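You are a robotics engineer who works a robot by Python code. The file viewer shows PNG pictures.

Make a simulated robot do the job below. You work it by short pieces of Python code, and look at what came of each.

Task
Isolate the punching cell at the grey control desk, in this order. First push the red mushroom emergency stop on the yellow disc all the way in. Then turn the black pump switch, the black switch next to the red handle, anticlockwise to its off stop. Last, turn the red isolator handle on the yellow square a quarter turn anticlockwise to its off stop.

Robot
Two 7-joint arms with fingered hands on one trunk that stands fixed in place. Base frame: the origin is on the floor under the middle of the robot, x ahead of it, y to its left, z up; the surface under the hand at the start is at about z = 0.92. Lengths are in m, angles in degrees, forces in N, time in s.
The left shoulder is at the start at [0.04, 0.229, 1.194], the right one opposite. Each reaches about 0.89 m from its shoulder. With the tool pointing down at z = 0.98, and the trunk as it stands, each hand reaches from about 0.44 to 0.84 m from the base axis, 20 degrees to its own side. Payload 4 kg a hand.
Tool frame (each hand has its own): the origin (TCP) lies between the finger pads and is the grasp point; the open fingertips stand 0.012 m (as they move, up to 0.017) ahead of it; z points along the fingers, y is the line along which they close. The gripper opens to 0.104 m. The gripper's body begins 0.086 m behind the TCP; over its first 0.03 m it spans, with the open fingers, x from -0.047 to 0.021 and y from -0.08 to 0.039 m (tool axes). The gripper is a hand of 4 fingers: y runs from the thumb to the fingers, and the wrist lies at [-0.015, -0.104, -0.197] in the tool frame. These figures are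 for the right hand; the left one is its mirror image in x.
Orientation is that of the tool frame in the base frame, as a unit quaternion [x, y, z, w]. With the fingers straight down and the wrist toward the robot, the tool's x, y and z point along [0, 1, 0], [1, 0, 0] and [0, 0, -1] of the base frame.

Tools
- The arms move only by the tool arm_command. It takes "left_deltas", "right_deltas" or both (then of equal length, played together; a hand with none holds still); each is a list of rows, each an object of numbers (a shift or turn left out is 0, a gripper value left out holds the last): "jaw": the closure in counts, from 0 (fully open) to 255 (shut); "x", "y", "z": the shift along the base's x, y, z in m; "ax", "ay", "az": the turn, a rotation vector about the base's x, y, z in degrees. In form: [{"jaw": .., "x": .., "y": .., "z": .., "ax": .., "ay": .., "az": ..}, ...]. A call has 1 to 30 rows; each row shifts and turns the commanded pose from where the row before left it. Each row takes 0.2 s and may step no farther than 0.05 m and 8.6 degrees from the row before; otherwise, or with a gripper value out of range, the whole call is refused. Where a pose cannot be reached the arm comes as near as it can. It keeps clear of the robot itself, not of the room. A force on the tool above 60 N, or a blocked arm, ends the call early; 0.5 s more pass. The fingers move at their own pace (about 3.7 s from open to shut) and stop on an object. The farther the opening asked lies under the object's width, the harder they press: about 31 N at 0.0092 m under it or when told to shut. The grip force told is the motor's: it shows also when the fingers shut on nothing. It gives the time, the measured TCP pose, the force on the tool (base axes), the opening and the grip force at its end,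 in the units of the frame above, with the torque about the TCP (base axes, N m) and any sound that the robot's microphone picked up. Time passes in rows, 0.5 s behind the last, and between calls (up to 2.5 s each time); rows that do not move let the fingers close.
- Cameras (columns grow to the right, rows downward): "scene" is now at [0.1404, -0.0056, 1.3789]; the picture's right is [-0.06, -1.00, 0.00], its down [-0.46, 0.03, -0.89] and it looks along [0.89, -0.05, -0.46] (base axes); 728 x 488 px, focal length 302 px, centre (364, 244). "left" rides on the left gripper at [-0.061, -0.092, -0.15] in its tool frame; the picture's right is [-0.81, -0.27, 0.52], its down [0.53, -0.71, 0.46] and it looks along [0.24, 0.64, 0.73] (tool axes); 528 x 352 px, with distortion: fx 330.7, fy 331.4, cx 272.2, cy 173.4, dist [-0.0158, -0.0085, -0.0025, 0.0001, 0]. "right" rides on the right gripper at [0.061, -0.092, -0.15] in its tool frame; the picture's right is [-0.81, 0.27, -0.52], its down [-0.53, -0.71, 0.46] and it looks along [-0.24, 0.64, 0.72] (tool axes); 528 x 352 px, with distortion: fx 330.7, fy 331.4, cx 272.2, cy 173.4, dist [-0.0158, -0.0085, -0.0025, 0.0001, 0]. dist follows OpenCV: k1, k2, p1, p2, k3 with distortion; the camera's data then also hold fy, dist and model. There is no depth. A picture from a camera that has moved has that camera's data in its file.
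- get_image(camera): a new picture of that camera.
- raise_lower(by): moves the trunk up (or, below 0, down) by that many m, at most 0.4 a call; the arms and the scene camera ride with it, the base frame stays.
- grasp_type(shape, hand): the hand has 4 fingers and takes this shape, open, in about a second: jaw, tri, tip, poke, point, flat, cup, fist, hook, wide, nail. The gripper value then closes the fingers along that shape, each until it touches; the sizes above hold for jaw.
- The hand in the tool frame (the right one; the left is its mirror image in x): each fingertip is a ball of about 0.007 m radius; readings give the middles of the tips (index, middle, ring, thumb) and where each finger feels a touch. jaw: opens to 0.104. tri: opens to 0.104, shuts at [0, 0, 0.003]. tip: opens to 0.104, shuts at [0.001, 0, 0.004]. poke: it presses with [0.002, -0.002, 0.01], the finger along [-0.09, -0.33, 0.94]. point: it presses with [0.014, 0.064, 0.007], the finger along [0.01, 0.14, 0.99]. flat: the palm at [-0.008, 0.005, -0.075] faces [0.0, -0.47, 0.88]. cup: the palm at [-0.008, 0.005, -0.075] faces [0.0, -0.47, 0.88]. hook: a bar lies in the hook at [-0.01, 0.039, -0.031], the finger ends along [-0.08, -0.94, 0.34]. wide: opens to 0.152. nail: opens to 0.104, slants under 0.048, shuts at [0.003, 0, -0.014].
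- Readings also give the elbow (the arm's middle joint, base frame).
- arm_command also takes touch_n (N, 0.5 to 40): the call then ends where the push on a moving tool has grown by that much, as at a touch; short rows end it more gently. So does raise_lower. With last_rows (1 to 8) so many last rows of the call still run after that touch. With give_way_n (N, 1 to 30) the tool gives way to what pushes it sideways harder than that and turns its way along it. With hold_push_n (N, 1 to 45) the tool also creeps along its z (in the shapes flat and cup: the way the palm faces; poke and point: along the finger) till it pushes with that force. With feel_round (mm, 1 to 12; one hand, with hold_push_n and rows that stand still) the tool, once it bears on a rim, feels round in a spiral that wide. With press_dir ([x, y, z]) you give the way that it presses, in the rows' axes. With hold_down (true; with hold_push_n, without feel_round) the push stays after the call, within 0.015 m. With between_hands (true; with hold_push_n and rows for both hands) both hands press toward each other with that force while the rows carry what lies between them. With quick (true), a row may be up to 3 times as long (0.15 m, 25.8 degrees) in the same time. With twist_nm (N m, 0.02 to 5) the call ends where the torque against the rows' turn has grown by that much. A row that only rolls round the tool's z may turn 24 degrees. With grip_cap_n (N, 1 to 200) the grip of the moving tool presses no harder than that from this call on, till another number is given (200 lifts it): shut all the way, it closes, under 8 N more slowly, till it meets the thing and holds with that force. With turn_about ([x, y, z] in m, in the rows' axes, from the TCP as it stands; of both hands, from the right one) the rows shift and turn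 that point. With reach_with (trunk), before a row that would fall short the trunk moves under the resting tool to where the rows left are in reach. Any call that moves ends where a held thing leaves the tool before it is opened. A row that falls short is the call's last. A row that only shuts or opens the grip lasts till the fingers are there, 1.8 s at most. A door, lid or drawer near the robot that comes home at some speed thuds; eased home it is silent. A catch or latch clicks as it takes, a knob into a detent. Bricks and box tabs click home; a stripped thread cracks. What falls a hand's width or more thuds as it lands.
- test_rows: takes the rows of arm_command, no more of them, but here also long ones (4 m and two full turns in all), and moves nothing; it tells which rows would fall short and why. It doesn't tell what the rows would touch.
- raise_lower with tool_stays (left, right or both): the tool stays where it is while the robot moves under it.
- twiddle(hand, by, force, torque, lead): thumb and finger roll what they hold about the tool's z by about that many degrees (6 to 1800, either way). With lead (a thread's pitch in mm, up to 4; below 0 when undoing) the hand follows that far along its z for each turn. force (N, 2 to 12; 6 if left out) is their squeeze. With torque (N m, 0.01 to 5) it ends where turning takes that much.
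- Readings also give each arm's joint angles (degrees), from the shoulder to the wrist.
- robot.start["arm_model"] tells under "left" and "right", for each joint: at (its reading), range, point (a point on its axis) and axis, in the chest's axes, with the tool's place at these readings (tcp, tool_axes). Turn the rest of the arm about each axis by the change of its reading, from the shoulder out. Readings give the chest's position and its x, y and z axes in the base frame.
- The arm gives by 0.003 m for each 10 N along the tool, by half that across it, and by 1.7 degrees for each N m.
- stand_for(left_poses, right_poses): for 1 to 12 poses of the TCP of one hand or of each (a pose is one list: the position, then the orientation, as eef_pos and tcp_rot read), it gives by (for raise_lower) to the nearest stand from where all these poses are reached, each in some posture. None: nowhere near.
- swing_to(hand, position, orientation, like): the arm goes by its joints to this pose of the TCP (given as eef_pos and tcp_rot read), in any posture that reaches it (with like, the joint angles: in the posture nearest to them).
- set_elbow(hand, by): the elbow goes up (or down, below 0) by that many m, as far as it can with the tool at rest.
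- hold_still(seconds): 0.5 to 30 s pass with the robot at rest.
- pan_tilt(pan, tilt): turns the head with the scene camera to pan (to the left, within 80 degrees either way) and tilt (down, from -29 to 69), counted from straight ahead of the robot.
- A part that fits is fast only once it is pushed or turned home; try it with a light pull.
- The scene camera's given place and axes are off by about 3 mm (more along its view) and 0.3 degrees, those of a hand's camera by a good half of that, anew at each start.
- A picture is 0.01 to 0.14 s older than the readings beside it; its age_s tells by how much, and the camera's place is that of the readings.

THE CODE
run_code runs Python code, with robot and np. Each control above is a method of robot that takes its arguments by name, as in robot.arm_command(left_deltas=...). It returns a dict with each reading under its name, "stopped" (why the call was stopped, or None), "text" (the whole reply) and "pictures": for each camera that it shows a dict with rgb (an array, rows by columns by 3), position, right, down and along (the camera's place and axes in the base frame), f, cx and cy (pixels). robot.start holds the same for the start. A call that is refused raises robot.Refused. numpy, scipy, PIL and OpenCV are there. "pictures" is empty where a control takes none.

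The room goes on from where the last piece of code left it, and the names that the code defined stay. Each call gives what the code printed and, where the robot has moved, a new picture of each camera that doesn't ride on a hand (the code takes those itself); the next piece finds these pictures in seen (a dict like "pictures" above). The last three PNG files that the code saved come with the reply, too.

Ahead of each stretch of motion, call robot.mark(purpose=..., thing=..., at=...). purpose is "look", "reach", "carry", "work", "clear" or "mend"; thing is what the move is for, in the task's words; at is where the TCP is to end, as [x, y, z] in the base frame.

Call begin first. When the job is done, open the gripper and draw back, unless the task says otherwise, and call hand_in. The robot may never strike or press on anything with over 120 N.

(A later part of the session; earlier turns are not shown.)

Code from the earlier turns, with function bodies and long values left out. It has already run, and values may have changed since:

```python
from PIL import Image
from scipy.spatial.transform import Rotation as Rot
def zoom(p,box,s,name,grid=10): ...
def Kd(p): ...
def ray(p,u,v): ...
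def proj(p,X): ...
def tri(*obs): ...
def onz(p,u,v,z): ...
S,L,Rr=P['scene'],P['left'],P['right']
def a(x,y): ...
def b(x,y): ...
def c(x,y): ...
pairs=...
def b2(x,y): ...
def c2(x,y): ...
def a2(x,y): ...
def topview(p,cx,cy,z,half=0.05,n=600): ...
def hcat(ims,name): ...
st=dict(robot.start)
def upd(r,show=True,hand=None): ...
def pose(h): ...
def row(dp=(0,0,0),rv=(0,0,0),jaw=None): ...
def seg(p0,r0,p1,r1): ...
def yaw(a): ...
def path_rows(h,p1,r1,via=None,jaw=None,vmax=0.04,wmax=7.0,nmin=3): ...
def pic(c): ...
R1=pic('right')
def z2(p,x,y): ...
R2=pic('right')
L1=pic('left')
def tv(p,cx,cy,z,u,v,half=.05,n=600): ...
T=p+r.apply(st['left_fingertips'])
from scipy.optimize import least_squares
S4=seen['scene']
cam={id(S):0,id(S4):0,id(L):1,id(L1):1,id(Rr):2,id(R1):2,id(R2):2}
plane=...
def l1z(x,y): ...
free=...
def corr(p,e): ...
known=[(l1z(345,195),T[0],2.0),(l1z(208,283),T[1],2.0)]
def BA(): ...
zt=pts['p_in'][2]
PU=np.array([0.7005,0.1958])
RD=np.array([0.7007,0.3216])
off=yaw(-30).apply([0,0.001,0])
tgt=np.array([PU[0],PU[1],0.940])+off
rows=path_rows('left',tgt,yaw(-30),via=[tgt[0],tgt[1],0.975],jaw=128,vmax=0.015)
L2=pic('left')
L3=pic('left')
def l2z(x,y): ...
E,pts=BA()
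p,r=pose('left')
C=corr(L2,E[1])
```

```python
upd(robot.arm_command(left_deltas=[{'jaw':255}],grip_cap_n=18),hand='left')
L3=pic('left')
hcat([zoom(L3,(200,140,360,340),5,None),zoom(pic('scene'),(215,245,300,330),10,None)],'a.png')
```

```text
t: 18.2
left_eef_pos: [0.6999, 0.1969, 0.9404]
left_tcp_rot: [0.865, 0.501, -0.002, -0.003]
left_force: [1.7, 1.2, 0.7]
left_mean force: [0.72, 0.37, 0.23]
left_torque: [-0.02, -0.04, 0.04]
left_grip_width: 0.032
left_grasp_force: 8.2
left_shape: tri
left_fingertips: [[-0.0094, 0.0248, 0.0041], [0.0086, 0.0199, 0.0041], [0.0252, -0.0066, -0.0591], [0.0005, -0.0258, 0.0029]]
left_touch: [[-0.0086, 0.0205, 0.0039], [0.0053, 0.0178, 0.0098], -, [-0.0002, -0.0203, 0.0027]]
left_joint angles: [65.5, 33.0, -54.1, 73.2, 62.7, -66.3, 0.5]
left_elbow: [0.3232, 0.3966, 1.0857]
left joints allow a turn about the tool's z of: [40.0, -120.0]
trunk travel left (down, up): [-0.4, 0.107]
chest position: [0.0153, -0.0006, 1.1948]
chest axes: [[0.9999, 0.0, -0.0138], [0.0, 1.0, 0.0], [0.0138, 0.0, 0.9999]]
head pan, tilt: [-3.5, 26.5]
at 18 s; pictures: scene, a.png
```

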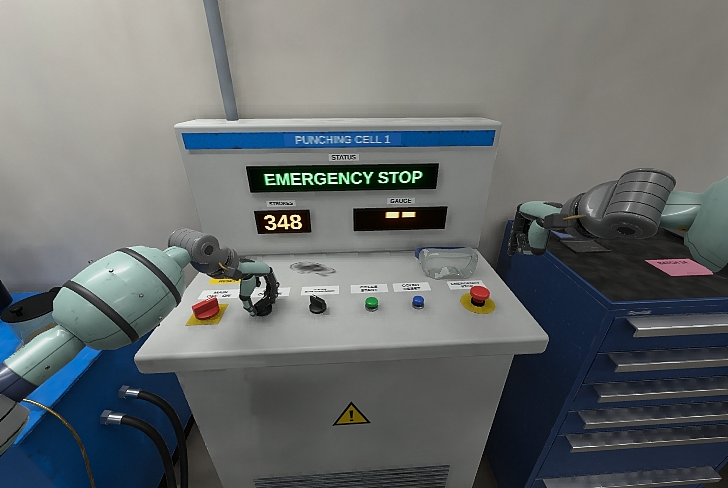

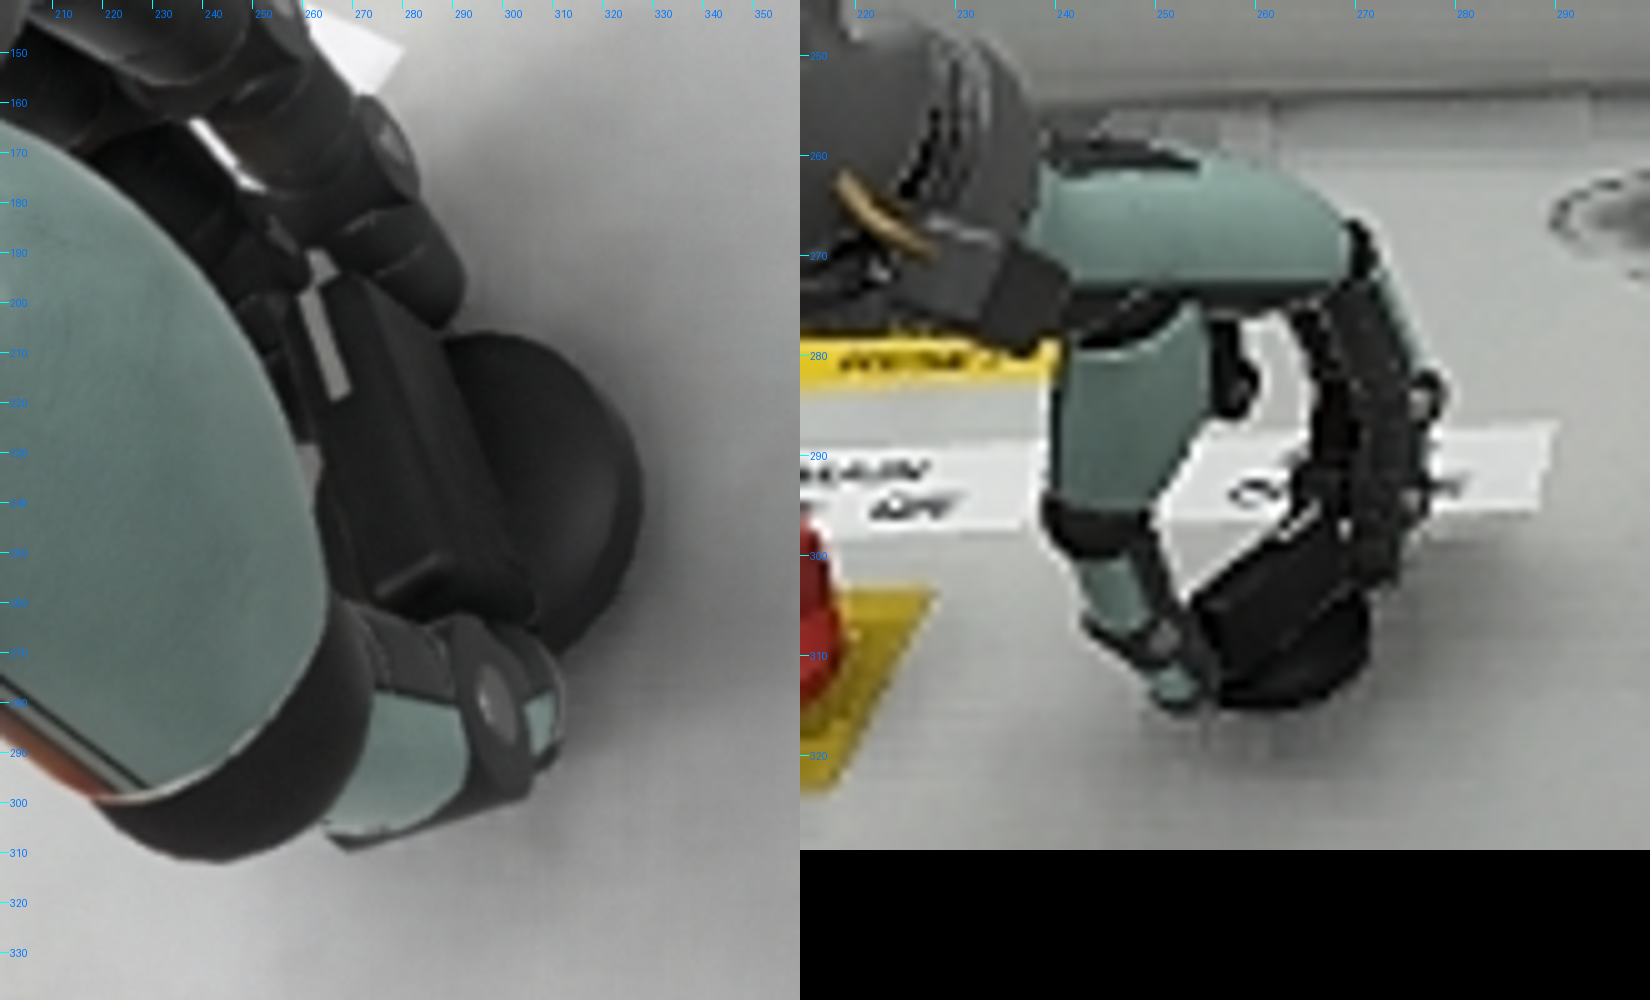

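```python
robot.mark(purpose='work',thing='black pump switch',at=pose('left')[0].tolist())
rows=[row(rv=(0,0,w)) for w in [3]+[5]*10+[3,2,2,2,2,2]]
print(robot.test_rows(left_deltas=rows)['text'])
upd(robot.arm_command(left_deltas=rows,twist_nm=0.4),hand='left')
def yawof(): y=pose('left')[1].apply([0,1,0]);return np.degrees(np.arctan2(y[1],y[0]))
print('yaw',yawof())
L4=pic('left')
hcat([zoom(L4,(200,140,360,340),5,None),zoom(pic('scene'),(215,245,300,330),10,None)],'a.png')
topview(corr(L4,E[1]),*PU,.953).save('b.png')
```

```text
every row is in reach
left fingertips at the last pose, as now bent (base frame): [[0.727, 0.203, 0.937], [0.712, 0.215, 0.937], [0.681, 0.212, 1.0], [0.68, 0.181, 0.938]]
t: 21.9
left_eef_pos: [0.6996, 0.1962, 0.9409]
left_tcp_rot: [0.456, 0.89, 0.001, -0.003]
left_force: [-4.5, 2.4, -0.3]
left_torque: [0.09, -0.03, -0.14]
left_grip_width: 0.0296
left_grasp_force: 18.2
left_shape: tri
left_fingertips: [[-0.0083, 0.0226, 0.0039], [0.0103, 0.0184, 0.0038], [0.0254, -0.0046, -0.0652], [0.0026, -0.0257, 0.0027]]
left_touch: [[-0.0079, 0.0181, 0.0046], [0.0062, 0.0168, 0.0113], -, [0.0031, -0.021, 0.0029]]
left_joint angles: [66.6, 22.5, -57.6, 75.2, 25.6, -94.9, 72.1]
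left_elbow: [0.3439, 0.3337, 1.077]
left joints allow a turn about the tool's z of: [110.0, -50.0]
trunk travel left (down, up): [-0.4, 0.107]
chest position: [0.0146, -0.0003, 1.1945]
chest axes: [[0.9999, 0.0, -0.0132], [0.0, 1.0, -0.0003], [0.0132, 0.0003, 0.9999]]
head pan, tilt: [-3.5, 26.5]
heard: click
yaw 35.7426390932073
at 22 s; pictures: scene, a.png, b.png
```

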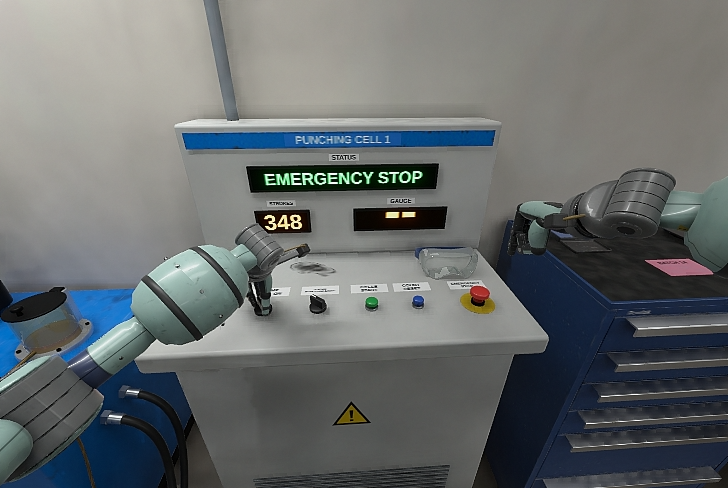

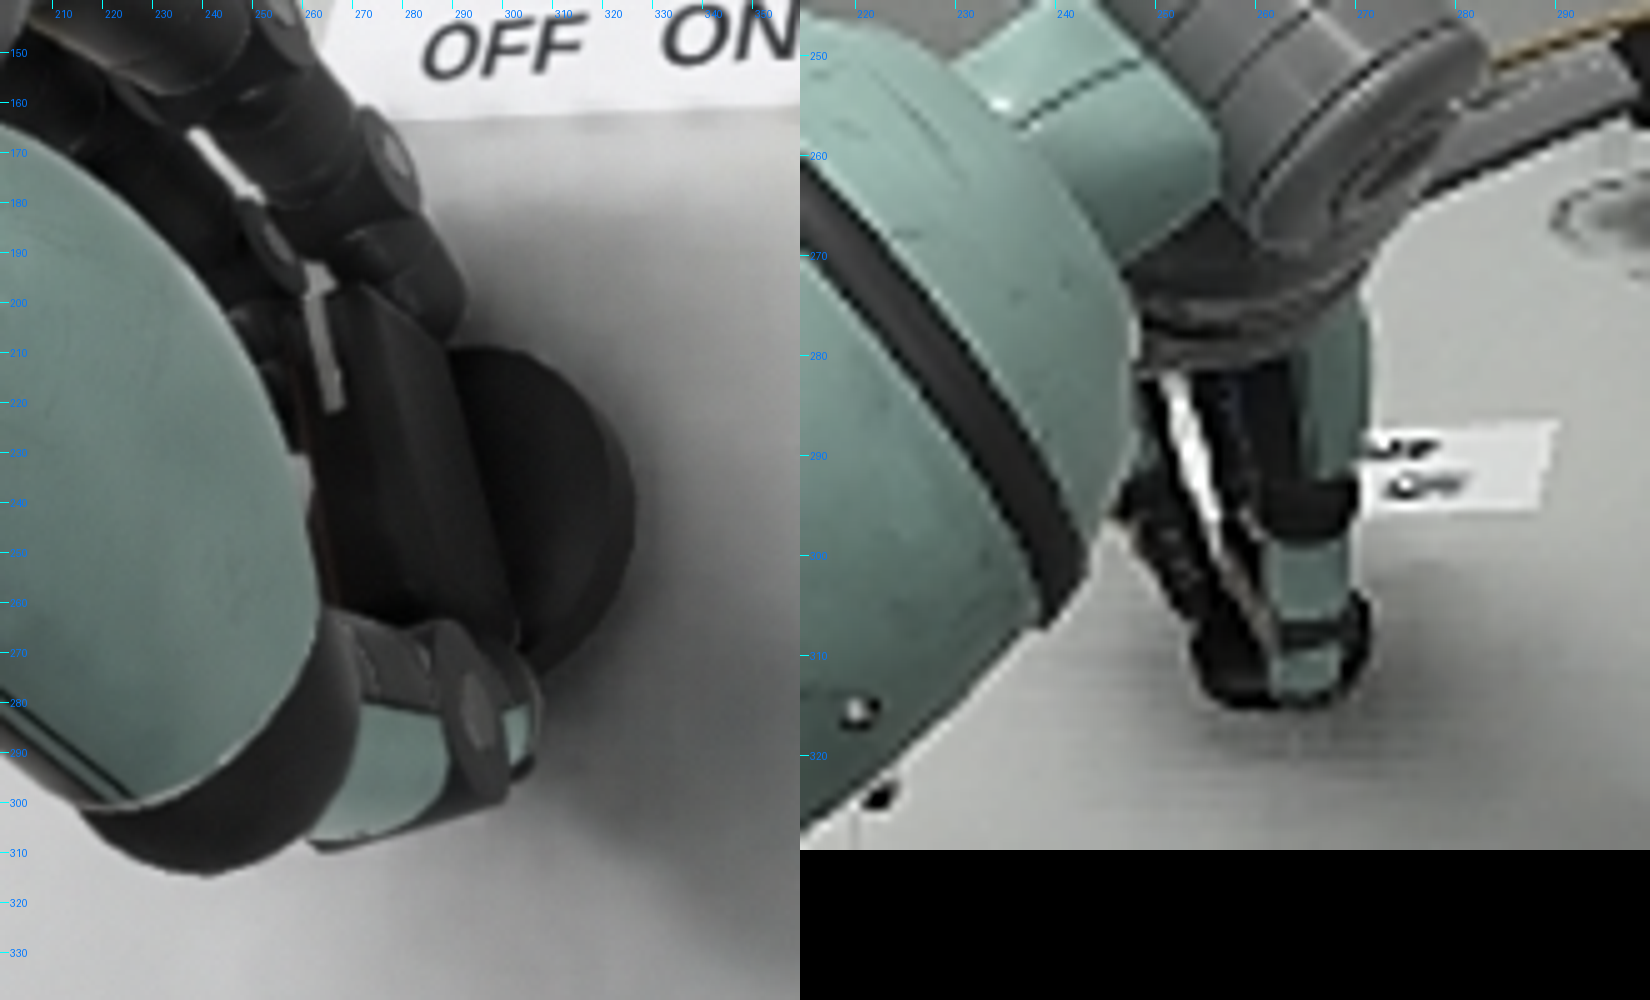

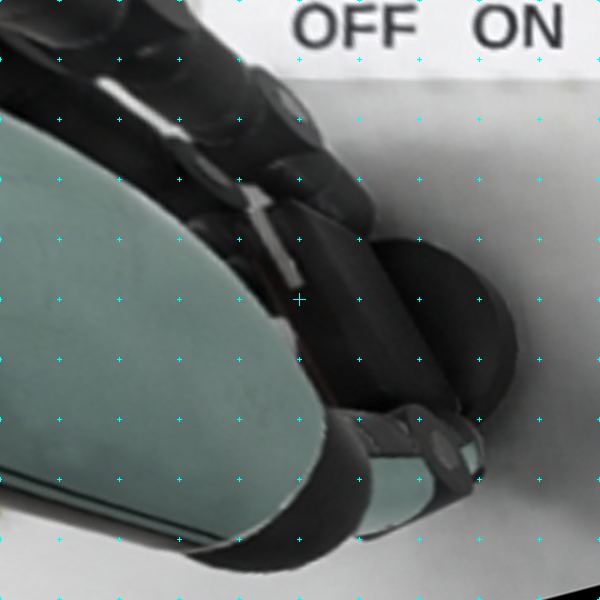

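```python
RD=np.array([0.7002,0.3218])
p0,r0=pose('left')
robot.mark(purpose='clear',thing='black pump switch',at=[p0[0],p0[1],0.99])
upd(robot.arm_command(left_deltas=[{'jaw':125}]),hand='left')
assert st['left_grip_width']>0.046
robot.mark(purpose='reach',thing='red isolator handle',at=[RD[0],RD[1],0.94])
up=[row((0,0,d),jaw=88) for d in(0.008,0.016,0.018)]
sv=list(st['left_eef_pos']);st['left_eef_pos']=(np.array(sv)+[0,0,0.042]).tolist()
rows=up+path_rows('left',[RD[0],RD[1],0.992],yaw(-45),via=[0.70,0.235,1.03],jaw=88,wmax=8.3)
st['left_eef_pos']=sv
t=robot.test_rows(left_deltas=rows)['text'];print(len(rows),t)
assert t.startswith('every')
upd(robot.arm_command(left_deltas=rows),hand='left')
L5=pic('left');zoom(L5,(0,0,528,352),2,'a.png',50)
C=corr(L5,E[1]);hcat([topview(C,*RD,.953),topview(C,*RD,.918),topview(C,*PU,.953)],'b.png')
```

```text
t: 23.8
left_eef_pos: [0.6995, 0.1962, 0.9408]
left_tcp_rot: [0.456, 0.89, -0.001, -0.003]
left_force: [0.0, -0.5, 0.4]
left_mean force: [-0.58, 0.44, 0.09]
left_torque: [0.0, -0.03, -0.02]
left_grip_width: 0.0528
left_grasp_force: 0.2
left_shape: tri
left_fingertips: [[-0.0096, 0.0345, 0.0039], [0.0089, 0.0345, 0.004], [0.0245, -0.0062, -0.056], [0.0004, -0.0349, 0.0025]]
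left_joint angles: [66.5, 22.6, -57.5, 75.4, 25.6, -94.9, 72.1]
left_elbow: [0.347, 0.3369, 1.0812]
left joints allow a turn about the tool's z of: [110.0, -50.0]
trunk travel left (down, up): [-0.4, 0.107]
chest position: [0.0151, -0.0006, 1.1945]
chest axes: [[0.9999, 0.0, -0.0137], [0.0, 1.0, 0.0], [0.0137, 0.0, 0.9999]]
head pan, tilt: [-3.5, 26.5]
16 every row is in reach
left fingertips at the last pose, as now bent (base frame): [[0.72, 0.291, 0.988], [0.733, 0.304, 0.988], [0.715, 0.344, 1.048], [0.677, 0.346, 0.989]]
t: 27.4
left_eef_pos: [0.7025, 0.3198, 0.9916]
left_tcp_rot: [0.924, 0.383, -0.003, 0.002]
left_force: [0.2, 0.1, 0.2]
left_torque: [0.0, -0.03, -0.01]
left_grip_width: 0.0672
left_grasp_force: 0.1
left_shape: tri
left_fingertips: [[-0.0094, 0.0411, 0.004], [0.0084, 0.0403, 0.0039], [0.0245, -0.0062, -0.056], [-0.0003, -0.0423, 0.0036]]
left_joint angles: [70.1, 37.2, -43.3, 56.7, 78.9, -77.3, -36.3]
left_elbow: [0.3155, 0.4216, 1.1197]
left joints allow a turn about the tool's z of: [20.0, -140.0]
trunk travel left (down, up): [-0.4, 0.107]
chest position: [0.0153, -0.0004, 1.1946]
chest axes: [[0.9999, 0.0, -0.0139], [0.0, 1.0, -0.0001], [0.0139, 0.0001, 0.9999]]
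head pan, tilt: [-3.5, 26.5]
at 27 s; pictures: scene, a.png, b.png
```

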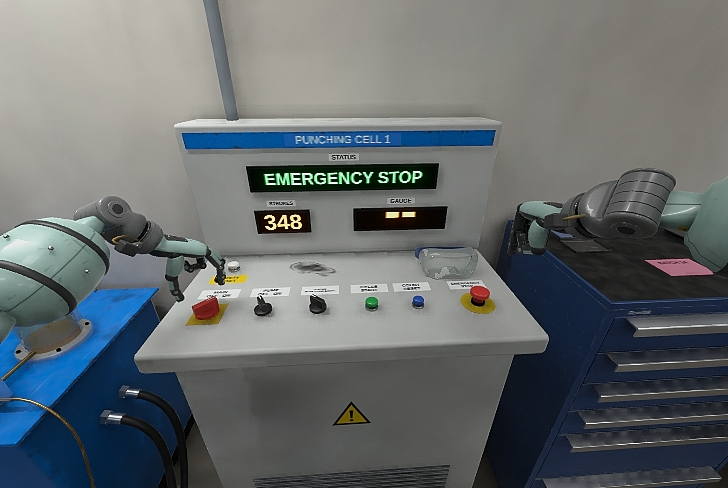

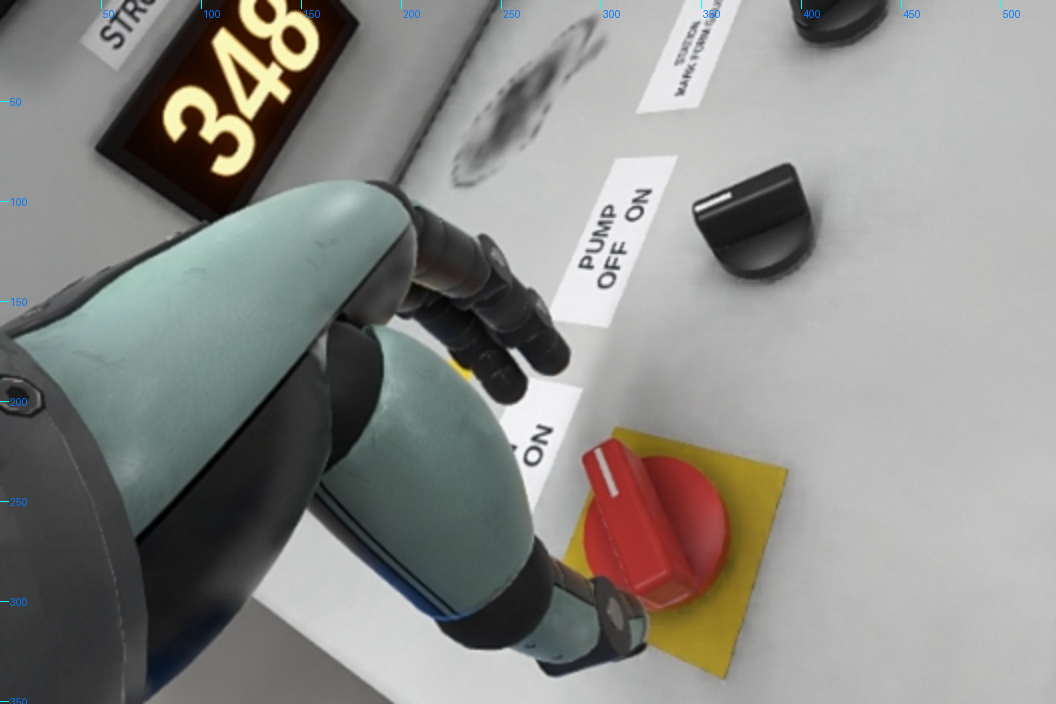

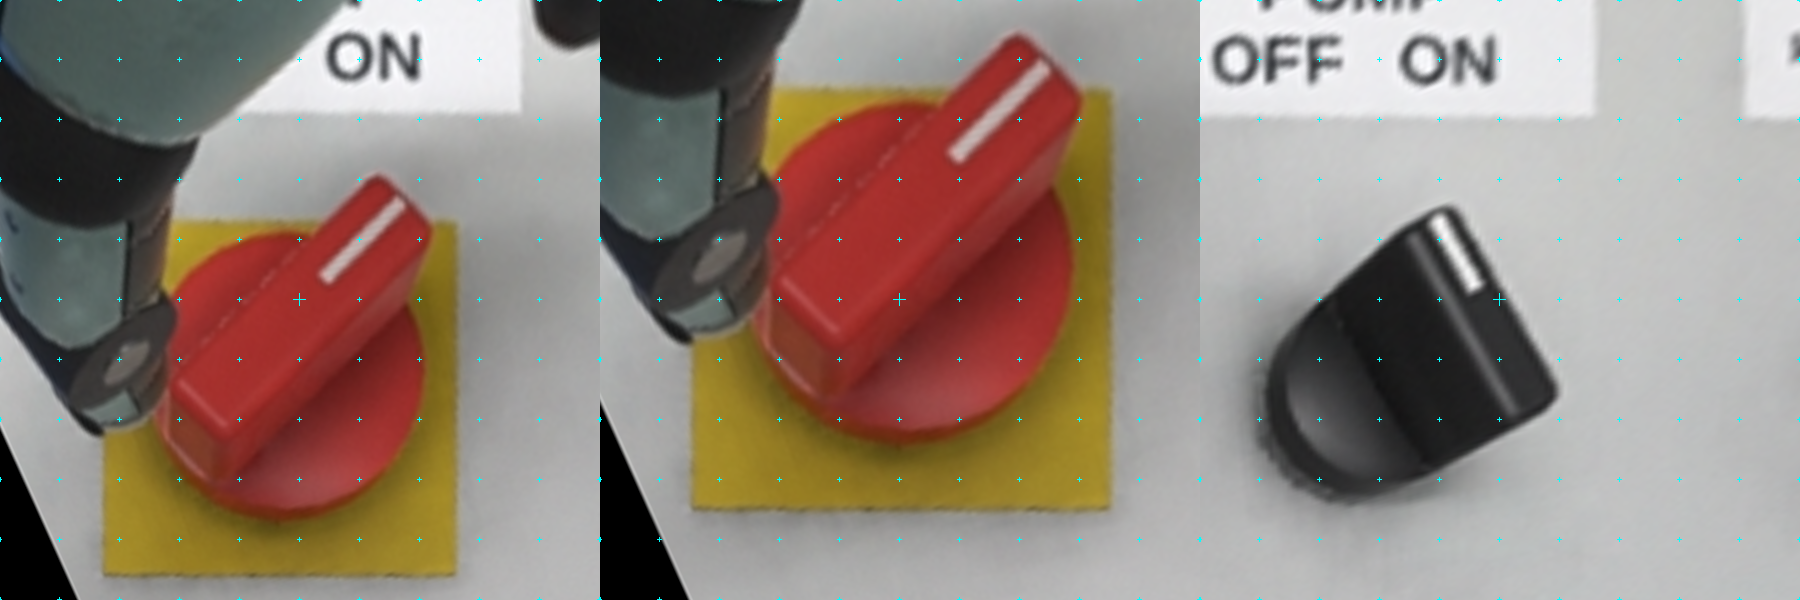

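```python
RD=np.array([0.7000,0.3214])
tgt=np.array([RD[0]+0.0006,RD[1]-0.0005,0.940])
rows=path_rows('left',tgt,yaw(-45),via=[tgt[0],tgt[1],0.975],jaw=97,vmax=0.015)
upd(robot.arm_command(left_deltas=rows),hand='left')
L6=pic('left');C=corr(L6,E[1]);p,r=pose('left');print(r.inv().apply(np.array([*RD,0.94])-p).round(4))
hcat([zoom(L6,(200,140,380,340),4,None),topview(C,p[0],p[1],.9525)],'a.png')
```

```text
t: 28.8
left_eef_pos: [0.6996, 0.3224, 0.9405]
left_tcp_rot: [0.923, 0.384, -0.001, 0.002]
left_force: [0.1, 0.3, 1.5]
left_torque: [0.03, 0.0, -0.04]
left_grip_width: 0.0642
left_grasp_force: 0.0
left_shape: tri
left_fingertips: [[-0.0082, 0.0392, 0.0046], [0.0091, 0.0398, 0.0047], [0.0245, -0.0062, -0.056], [0.0006, -0.0407, 0.0021]]
left_joint angles: [64.8, 37.1, -42.7, 56.4, 78.4, -72.7, -39.0]
left_elbow: [0.3107, 0.4208, 1.0932]
left joints allow a turn about the tool's z of: [20.0, -140.0]
trunk travel left (down, up): [-0.4, 0.107]
chest position: [0.0152, -0.0006, 1.1946]
chest axes: [[0.9999, 0.0, -0.0137], [0.0, 1.0, 0.0], [0.0137, 0.0, 0.9999]]
head pan, tilt: [-3.5, 26.5]
[-0.0004  0.001   0.0005]
at 29 s; pictures: scene, a.png
```

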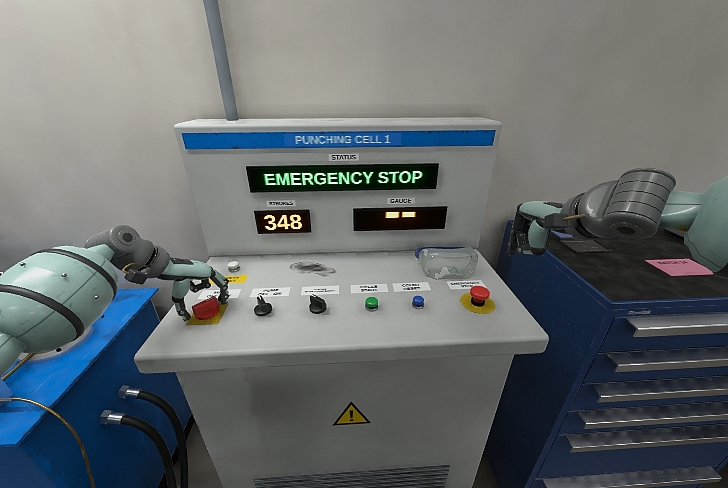

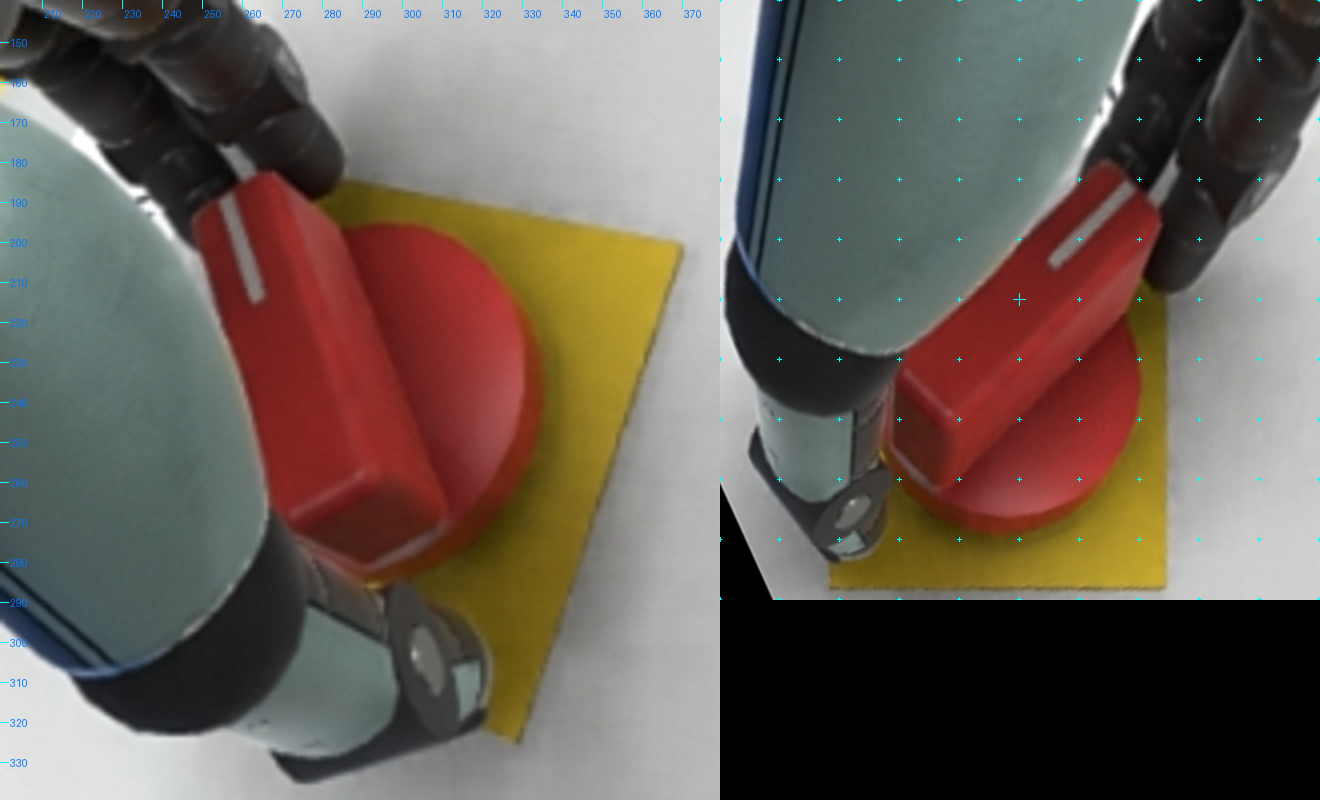

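```python
upd(robot.arm_command(left_deltas=[row((0.001,-0.0012,0),jaw=255),{'jaw':255}],grip_cap_n=22),hand='left')
p,r=pose('left');print(r.inv().apply(np.array([*RD,0.94])-p).round(4))
assert 0.04<st['left_grip_width']<0.054 and np.linalg.norm(st['left_force'])<8
robot.mark(purpose='work',thing='red isolator handle',at=p.tolist())
rows=[row(rv=(0,0,w)) for w in [2,4]+[5]*15+[4,3,2,2,2,2]]
t=robot.test_rows(left_deltas=rows)['text'];print(t);assert t.startswith('every')
upd(robot.arm_command(left_deltas=rows,twist_nm=0.6),hand='left')
print('yaw',yawof())
L7=pic('left')
hcat([zoom(L7,(200,140,380,340),4,None),topview(corr(L7,E[1]),*RD,.9525)],'a.png')
```

```text
t: 29.6
left_eef_pos: [0.7017, 0.3212, 0.9393]
left_tcp_rot: [0.923, 0.384, -0.001, 0.002]
left_force: [1.4, -0.6, 0.5]
left_torque: [0.01, 0.0, 0.03]
left_grip_width: 0.0496
left_grasp_force: 3.0
left_shape: tri
left_fingertips: [[-0.009, 0.0308, 0.0037], [0.0091, 0.0309, 0.0032], [0.0245, -0.0062, -0.056], [-0.0006, -0.0343, 0.003]]
left_touch: [[-0.0088, 0.0246, 0.0045], [0.0063, 0.0245, 0.0039], -, [-0.0001, -0.027, 0.0035]]
left_joint angles: [64.9, 36.9, -42.8, 56.3, 78.2, -72.5, -38.9]
left_elbow: [0.3089, 0.4183, 1.0918]
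left joints allow a turn about the tool's z of: [20.0, -140.0]
trunk travel left (down, up): [-0.4, 0.107]
chest position: [0.0152, -0.0007, 1.1946]
chest axes: [[0.9999, 0.0, -0.0137], [0.0, 1.0, 0.0001], [0.0137, -0.0001, 0.9999]]
head pan, tilt: [-3.5, 26.5]
[-0.0011 -0.0013 -0.0007]
every row is in reach
left fingertips at the last pose, as now bent (base frame): [[0.728, 0.34, 0.937], [0.714, 0.351, 0.937], [0.678, 0.331, 0.997], [0.68, 0.295, 0.937]]
t: 34.7
left_eef_pos: [0.699, 0.322, 0.9407]
left_tcp_rot: [0.332, 0.943, 0.002, -0.002]
left_force: [-6.5, 0.2, -1.2]
left_torque: [0.14, -0.04, -0.04]
left_grip_width: 0.0387
left_grasp_force: 21.9
left_shape: tri
left_fingertips: [[-0.0092, 0.0283, 0.0039], [0.0092, 0.0255, 0.0043], [0.0251, -0.0042, -0.0664], [0.0014, -0.0321, 0.0032]]
left_touch: [[-0.0089, 0.0243, 0.0044], [0.0057, 0.024, 0.0088], -, [0.0021, -0.0275, 0.0034]]
left_joint angles: [64.3, 30.0, -51.0, 71.9, 22.7, -96.6, 74.1]
left_elbow: [0.3245, 0.3807, 1.0778]
left joints allow a turn about the tool's z of: [110.0, -40.0]
trunk travel left (down, up): [-0.4, 0.107]
chest position: [0.0156, -0.0004, 1.194]
chest axes: [[0.9999, 0.0, -0.0129], [0.0, 1.0, -0.0001], [0.0129, 0.0001, 0.9999]]
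head pan, tilt: [-3.5, 26.5]
heard: click
yaw 51.20858590138165
at 35 s; pictures: scene, a.png
```

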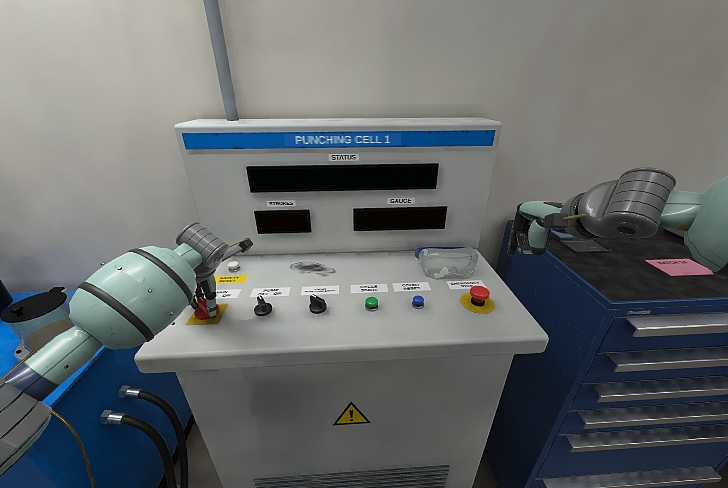

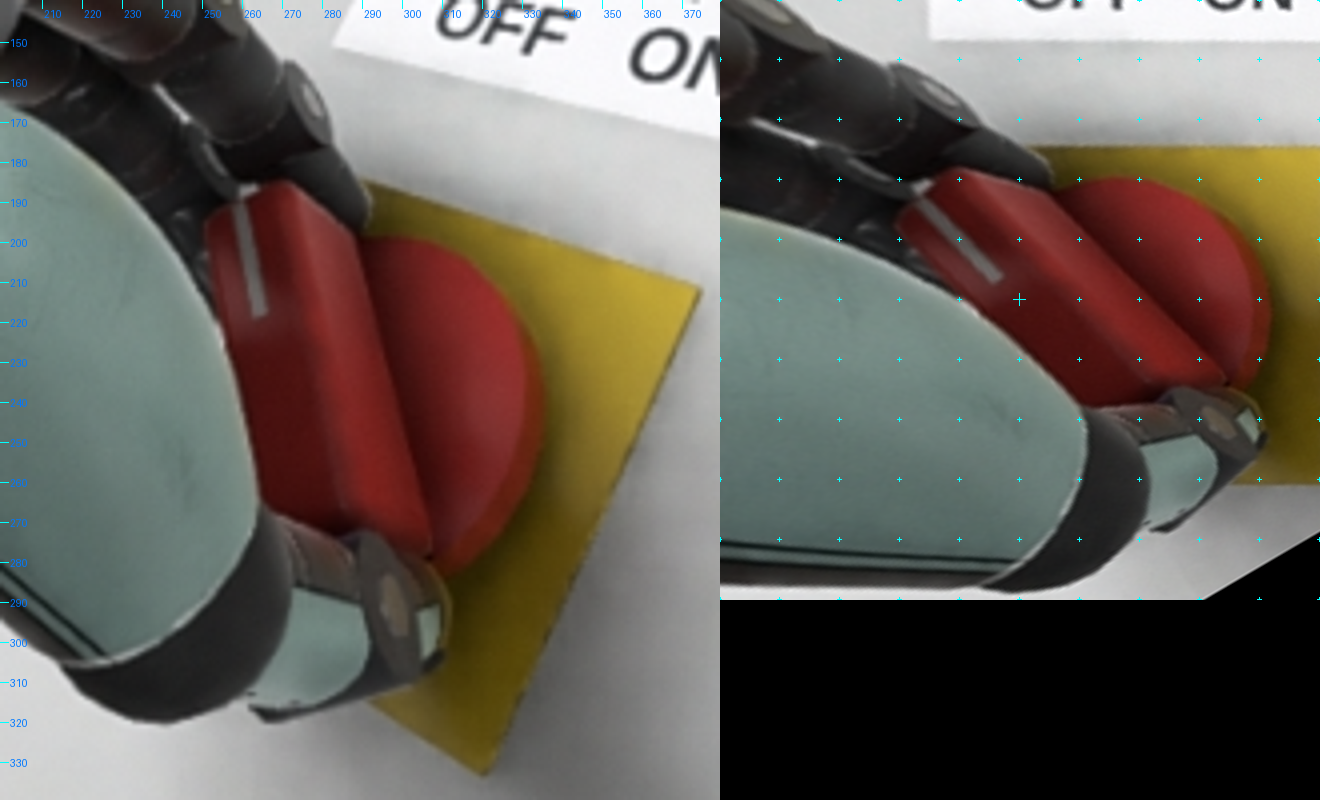

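```python
from scipy.ndimage import map_coordinates,gaussian_filter1d
def edge_angle(im,p0,p1,ch,w=9,ridge=False):
    A=np.asarray(im).astype(float);A=A@np.array(ch,float)
    p0,p1=np.array(p0,float),np.array(p1,float);d=(p1-p0)/np.linalg.norm(p1-p0);n=np.array([-d[1],d[0]]);Q=[]
    s=np.arange(-w,w+.01,.25)
    for t in np.linspace(0,1,40):
        q=p0+t*(p1-p0);g=q+s[:,None]*n;v=map_coordinates(A,[g[:,1],g[:,0]],order=1)
        if ridge: ww=np.clip(v-(v.max()+v.min())/2,0,None)
        else: ww=np.abs(gaussian_filter1d(v,5,order=1));ww=np.clip(ww-ww.max()/2,0,None)
        Q.append(q+n*(ww@s)/ww.sum())
    Q=np.array(Q);u=np.linalg.svd(Q-Q.mean(0))[2][0];u*=np.sign(u@d);return np.degrees(np.arctan2(-u[0],-u[1]))
im=topview(corr(L7,E[1]),*RD,.9525)
print(edge_angle(im,(272,274),(210,210),(0,1,1),14,True),edge_angle(im,(490,362),(350,212),(1,0,0)),edge_angle(im,(590,147),(340,147),(0,0,1)))
im=topview(corr(L6,E[1]),0.6996,0.3224,.9525);print(edge_angle(im,(340,258),(405,193),(0,1,1),14,True))
im=topview(corr(L5,E[1]),*PU,.953);print(edge_angle(im,(272,284),(238,222),(0,1,1),16,True))
```

```text
43.81539786990318 44.48015218666072 89.98938690460442
-44.88791372415764
30.108713629503168
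at 35 s; pictures: none, as the robot has not moved
```

```python
rows=[row(rv=(0,0,1.5)) for w in range(4)]
t=robot.test_rows(left_deltas=rows)['text'];assert t.startswith('every'),t
upd(robot.arm_command(left_deltas=rows,twist_nm=0.25),hand='left')
print('yaw',yawof())
L8=pic('left');im=topview(corr(L8,E[1]),*RD,.9525)
print(edge_angle(im,(272,274),(210,210),(0,1,1),14,True),edge_angle(im,(490,358),(350,208),(1,0,0),14))
hcat([zoom(L8,(200,140,380,340),4,None),im],'a.png')
```

```text
t: 36.0
left_eef_pos: [0.6985, 0.322, 0.9408]
left_tcp_rot: [0.311, 0.95, 0.008, -0.001]
left_force: [-4.2, -0.6, -0.1]
left_torque: [0.07, -0.04, -0.36]
left_grip_width: 0.0383
left_grasp_force: 21.8
left_shape: tri
left_fingertips: [[-0.0092, 0.0283, 0.0039], [0.0087, 0.0262, 0.0041], [0.0251, -0.0042, -0.0664], [0.0027, -0.0304, 0.0033]]
left_touch: [[-0.0079, 0.0243, 0.0039], [0.0045, 0.0233, 0.0094], -, [0.0021, -0.0272, 0.0021]]
left_joint angles: [64.5, 29.2, -51.1, 71.3, 21.4, -98.1, 76.2]
left_elbow: [0.3315, 0.3738, 1.0766]
left joints allow a turn about the tool's z of: [120.0, -40.0]
trunk travel left (down, up): [-0.4, 0.107]
chest position: [0.0159, -0.0004, 1.194]
chest axes: [[0.9999, 0.0, -0.0132], [0.0, 1.0, -0.0001], [0.0132, 0.0001, 0.9999]]
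head pan, tilt: [-3.5, 26.5]
stopped in row 3 (left hand): the torque grew by the amount asked; the commanded pose is now the measured one
yaw 53.7434987500431
44.31108244658112 44.582393260828994
at 36 s; pictures: scene, a.png
```

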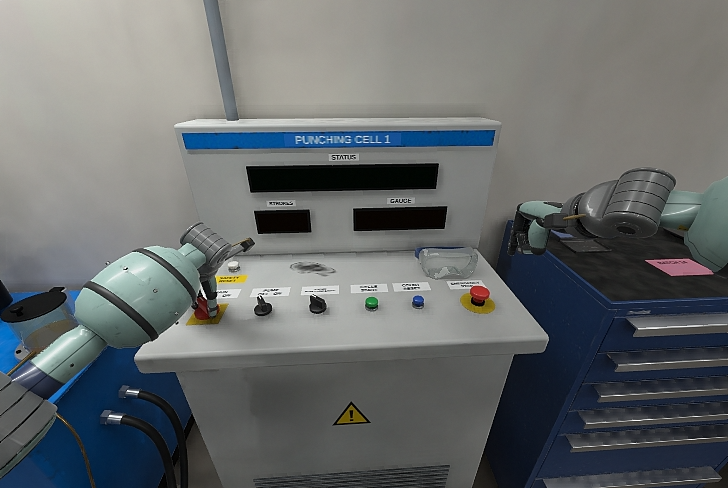

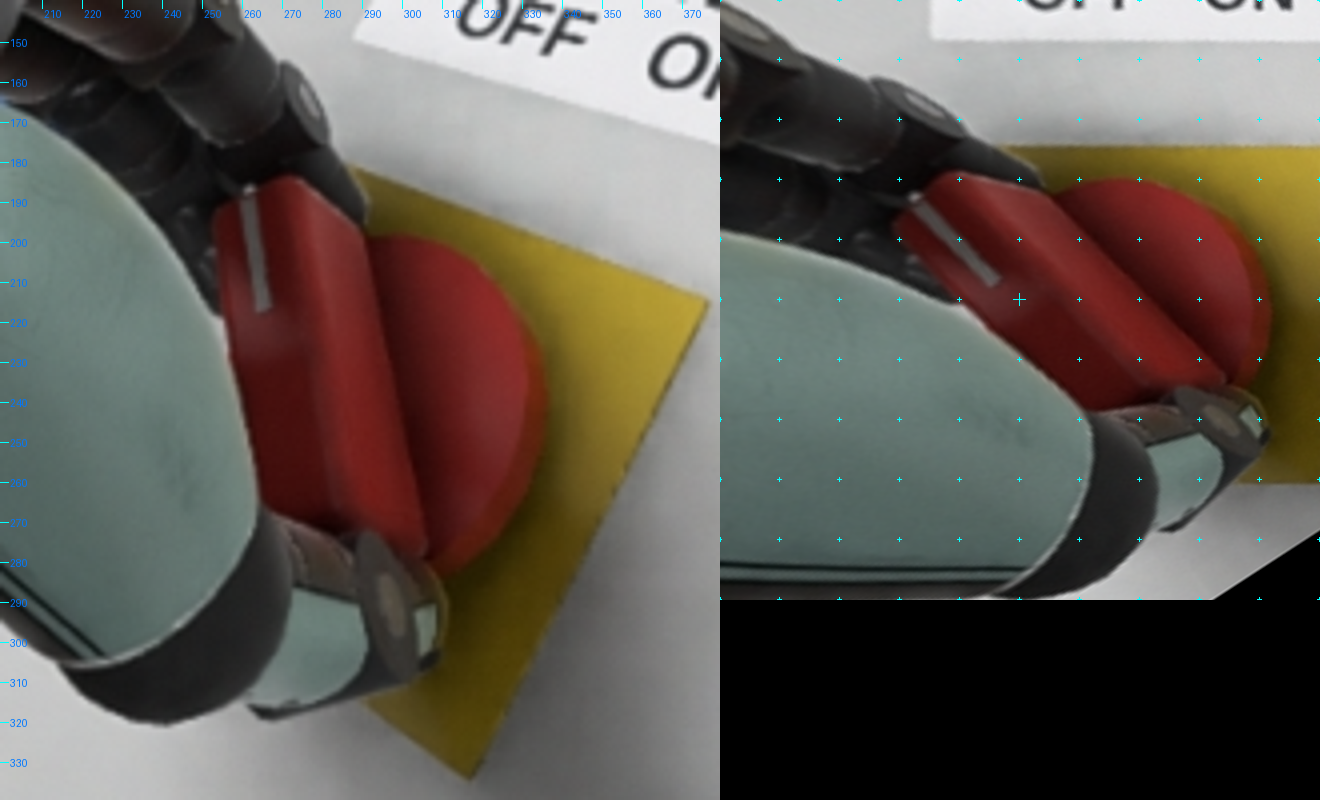

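```python
tgt=[0.62,0.32,1.11]
robot.mark(purpose='clear',thing='red isolator handle',at=tgt)
upd(robot.arm_command(left_deltas=[{'jaw':92}]),False)
assert st['left_grip_width']>0.06,st['left_grip_width']
up=[row((0,0,d),jaw=0) for d in(0.008,0.016,0.02)]
sv=list(st['left_eef_pos']);st['left_eef_pos']=(np.array(sv)+[0,0,0.044]).tolist()
rows=up+path_rows('left',tgt,yaw(15),via=[0.695,0.322,1.08],jaw=0,wmax=8)
st['left_eef_pos']=sv
t=robot.test_rows(left_deltas=rows)['text'];assert t.startswith('every'),t
upd(robot.arm_command(left_deltas=rows),hand='left')
upd(robot.grasp_type(shape='jaw',hand='right'),hand='right')
L9=pic('left');zoom(L9,(0,0,528,352),2,'a.png',50)
C=corr(L9,E[1]);hcat([topview(C,*RD,.9525),topview(C,*PU,.9525)],'b.png')
Sf=pic('scene')
o=Image.new('RGB',(1520,880))
for i,s in enumerate([S,Sf]):o.paste(Image.fromarray(s['rgb']).crop((160,230,540,340)).resize((1520,440),Image.LANCZOS),(0,440*i))
o.save('c.png')
```

```text
t: 39.9
left_eef_pos: [0.6207, 0.3191, 1.1078]
left_tcp_rot: [0.609, 0.793, 0.0, 0.0]
left_force: [0.6, -0.3, 0.0]
left_torque: [-0.01, 0.03, 0.01]
left_grip_width: 0.0973
left_grasp_force: 0.0
left_shape: tri
left_fingertips: [[-0.0089, 0.0577, 0.0033], [0.008, 0.0581, 0.0046], [0.0252, -0.0079, -0.0558], [-0.0002, -0.0601, 0.0008]]
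left_joint angles: [70.0, 45.0, -39.6, 97.8, 46.6, -101.9, 44.0]
left_elbow: [0.2889, 0.4584, 1.13]
left joints allow a turn about the tool's z of: [120.0, -120.0]
trunk travel left (down, up): [-0.4, 0.107]
chest position: [0.0171, 0.0007, 1.1957]
chest axes: [[0.9999, 0.0, -0.0139], [0.0, 1.0, 0.0001], [0.0139, -0.0001, 0.9999]]
head pan, tilt: [-3.5, 26.5]
t: 40.8
right_eef_pos: [0.618, -0.3126, 1.1077]
right_tcp_rot: [0.697, 0.697, 0.147, 0.083]
right_force: [-0.2, 0.2, -0.3]
right_torque: [0.02, -0.02, 0.0]
right_grip_width: 0.0981
right_grasp_force: 0.0
right_shape: jaw
right_fingertips: [[0.0044, 0.0551, 0.0041], [-0.0111, 0.0529, 0.0036], [-0.0274, 0.0506, 0.0021], [-0.0002, -0.0582, 0.0022]]
right_joint angles: [118.8, 67.0, -112.9, 112.0, -122.1, 48.9, -118.2]
right_elbow: [0.1865, -0.5351, 1.2624]
trunk travel left (down, up): [-0.4, 0.107]
chest position: [0.0167, 0.0008, 1.1957]
chest axes: [[0.9999, 0.0, -0.0136], [0.0, 1.0, 0.0], [0.0136, 0.0, 0.9999]]
head pan, tilt: [-3.5, 26.5]
at 42 s; pictures: scene, a.png, b.png, c.png
```

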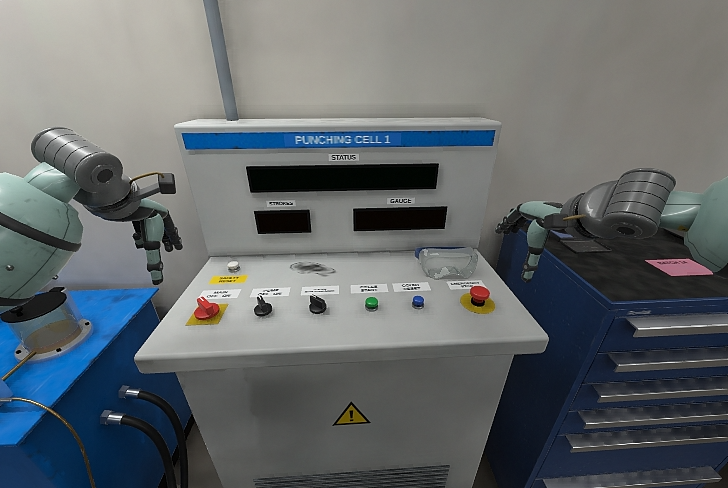

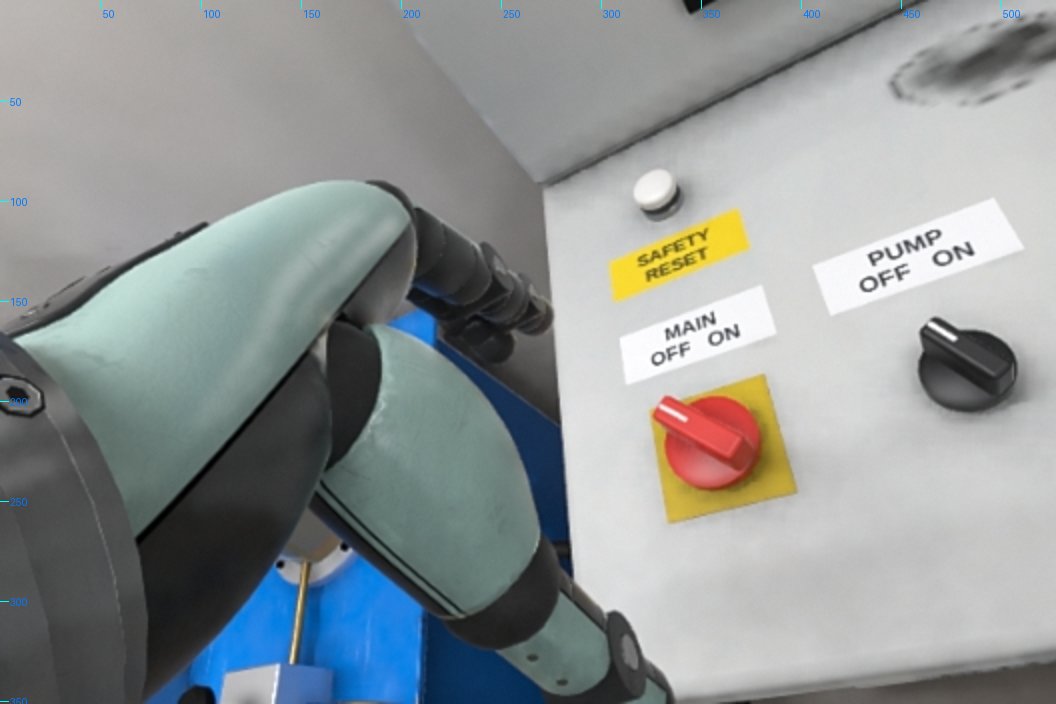

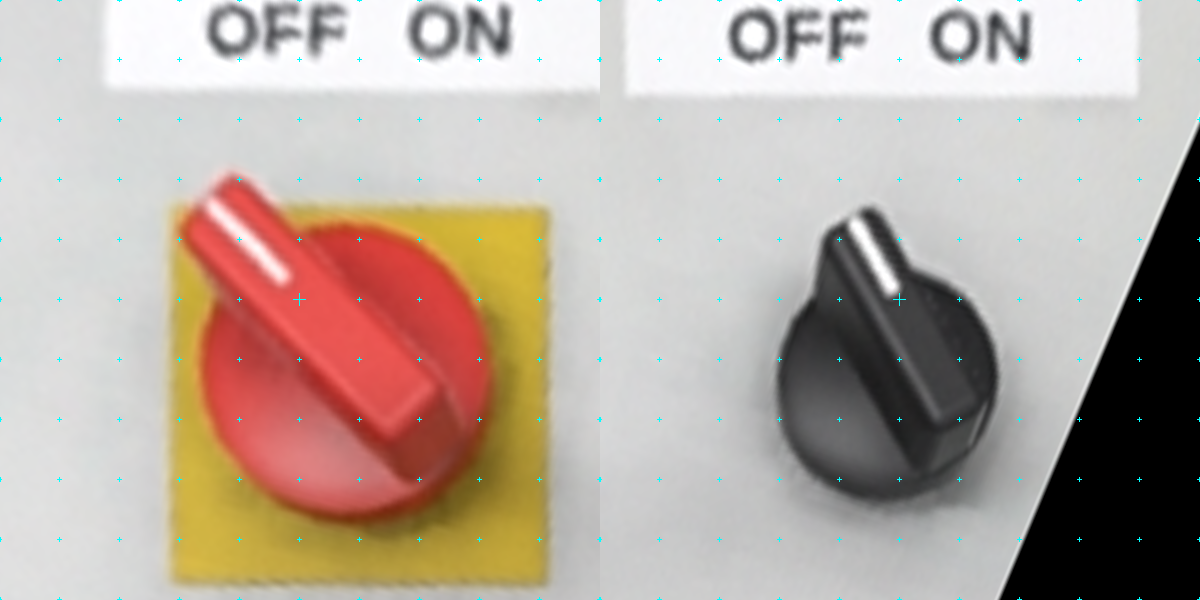

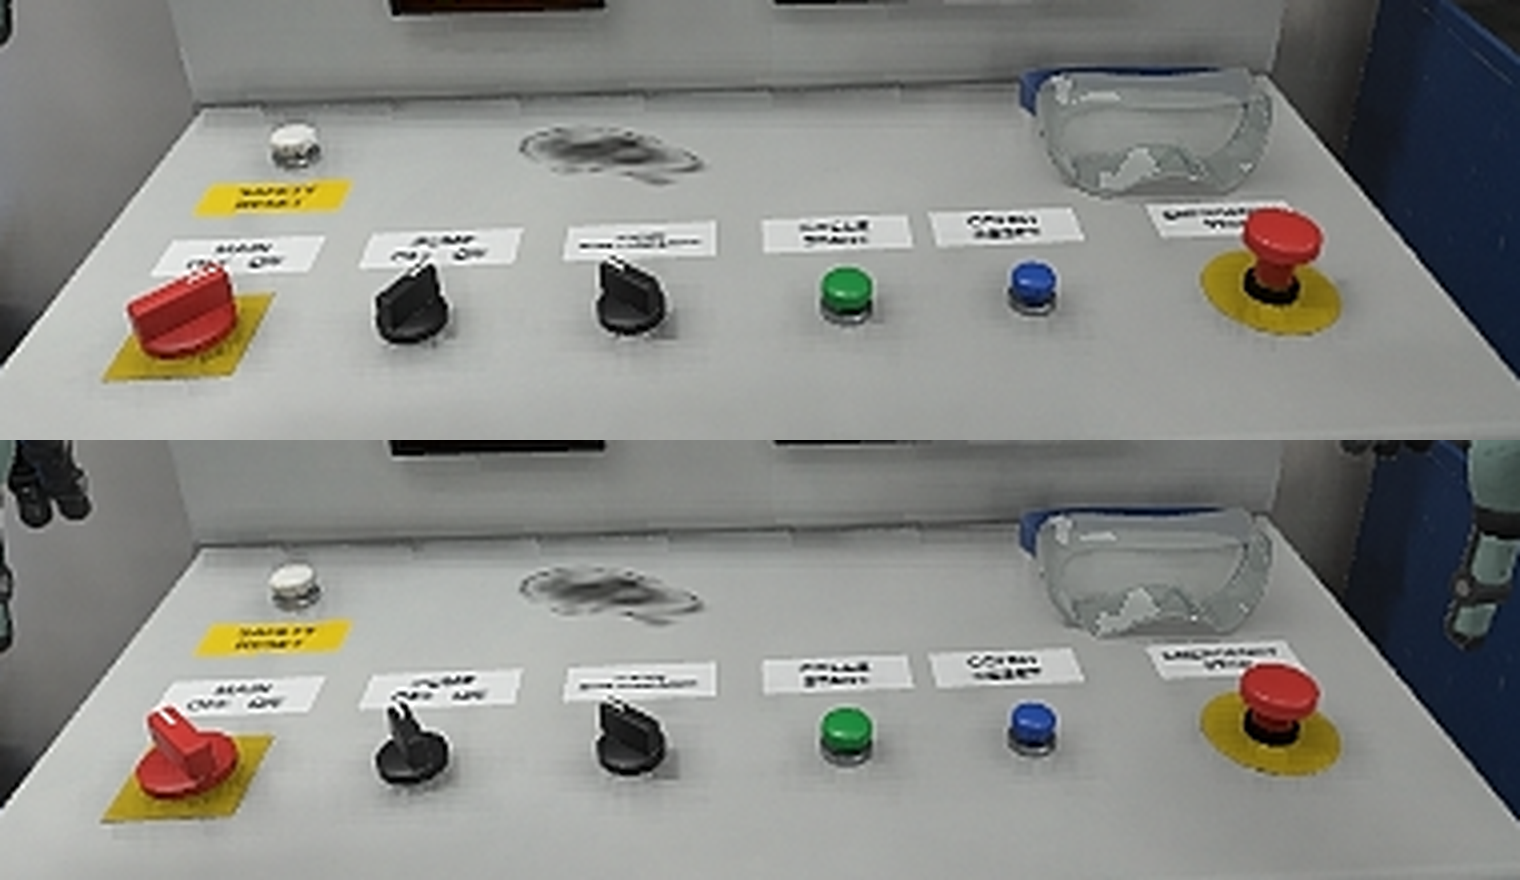

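Request:
hand_in()

```text
Handed in.
```

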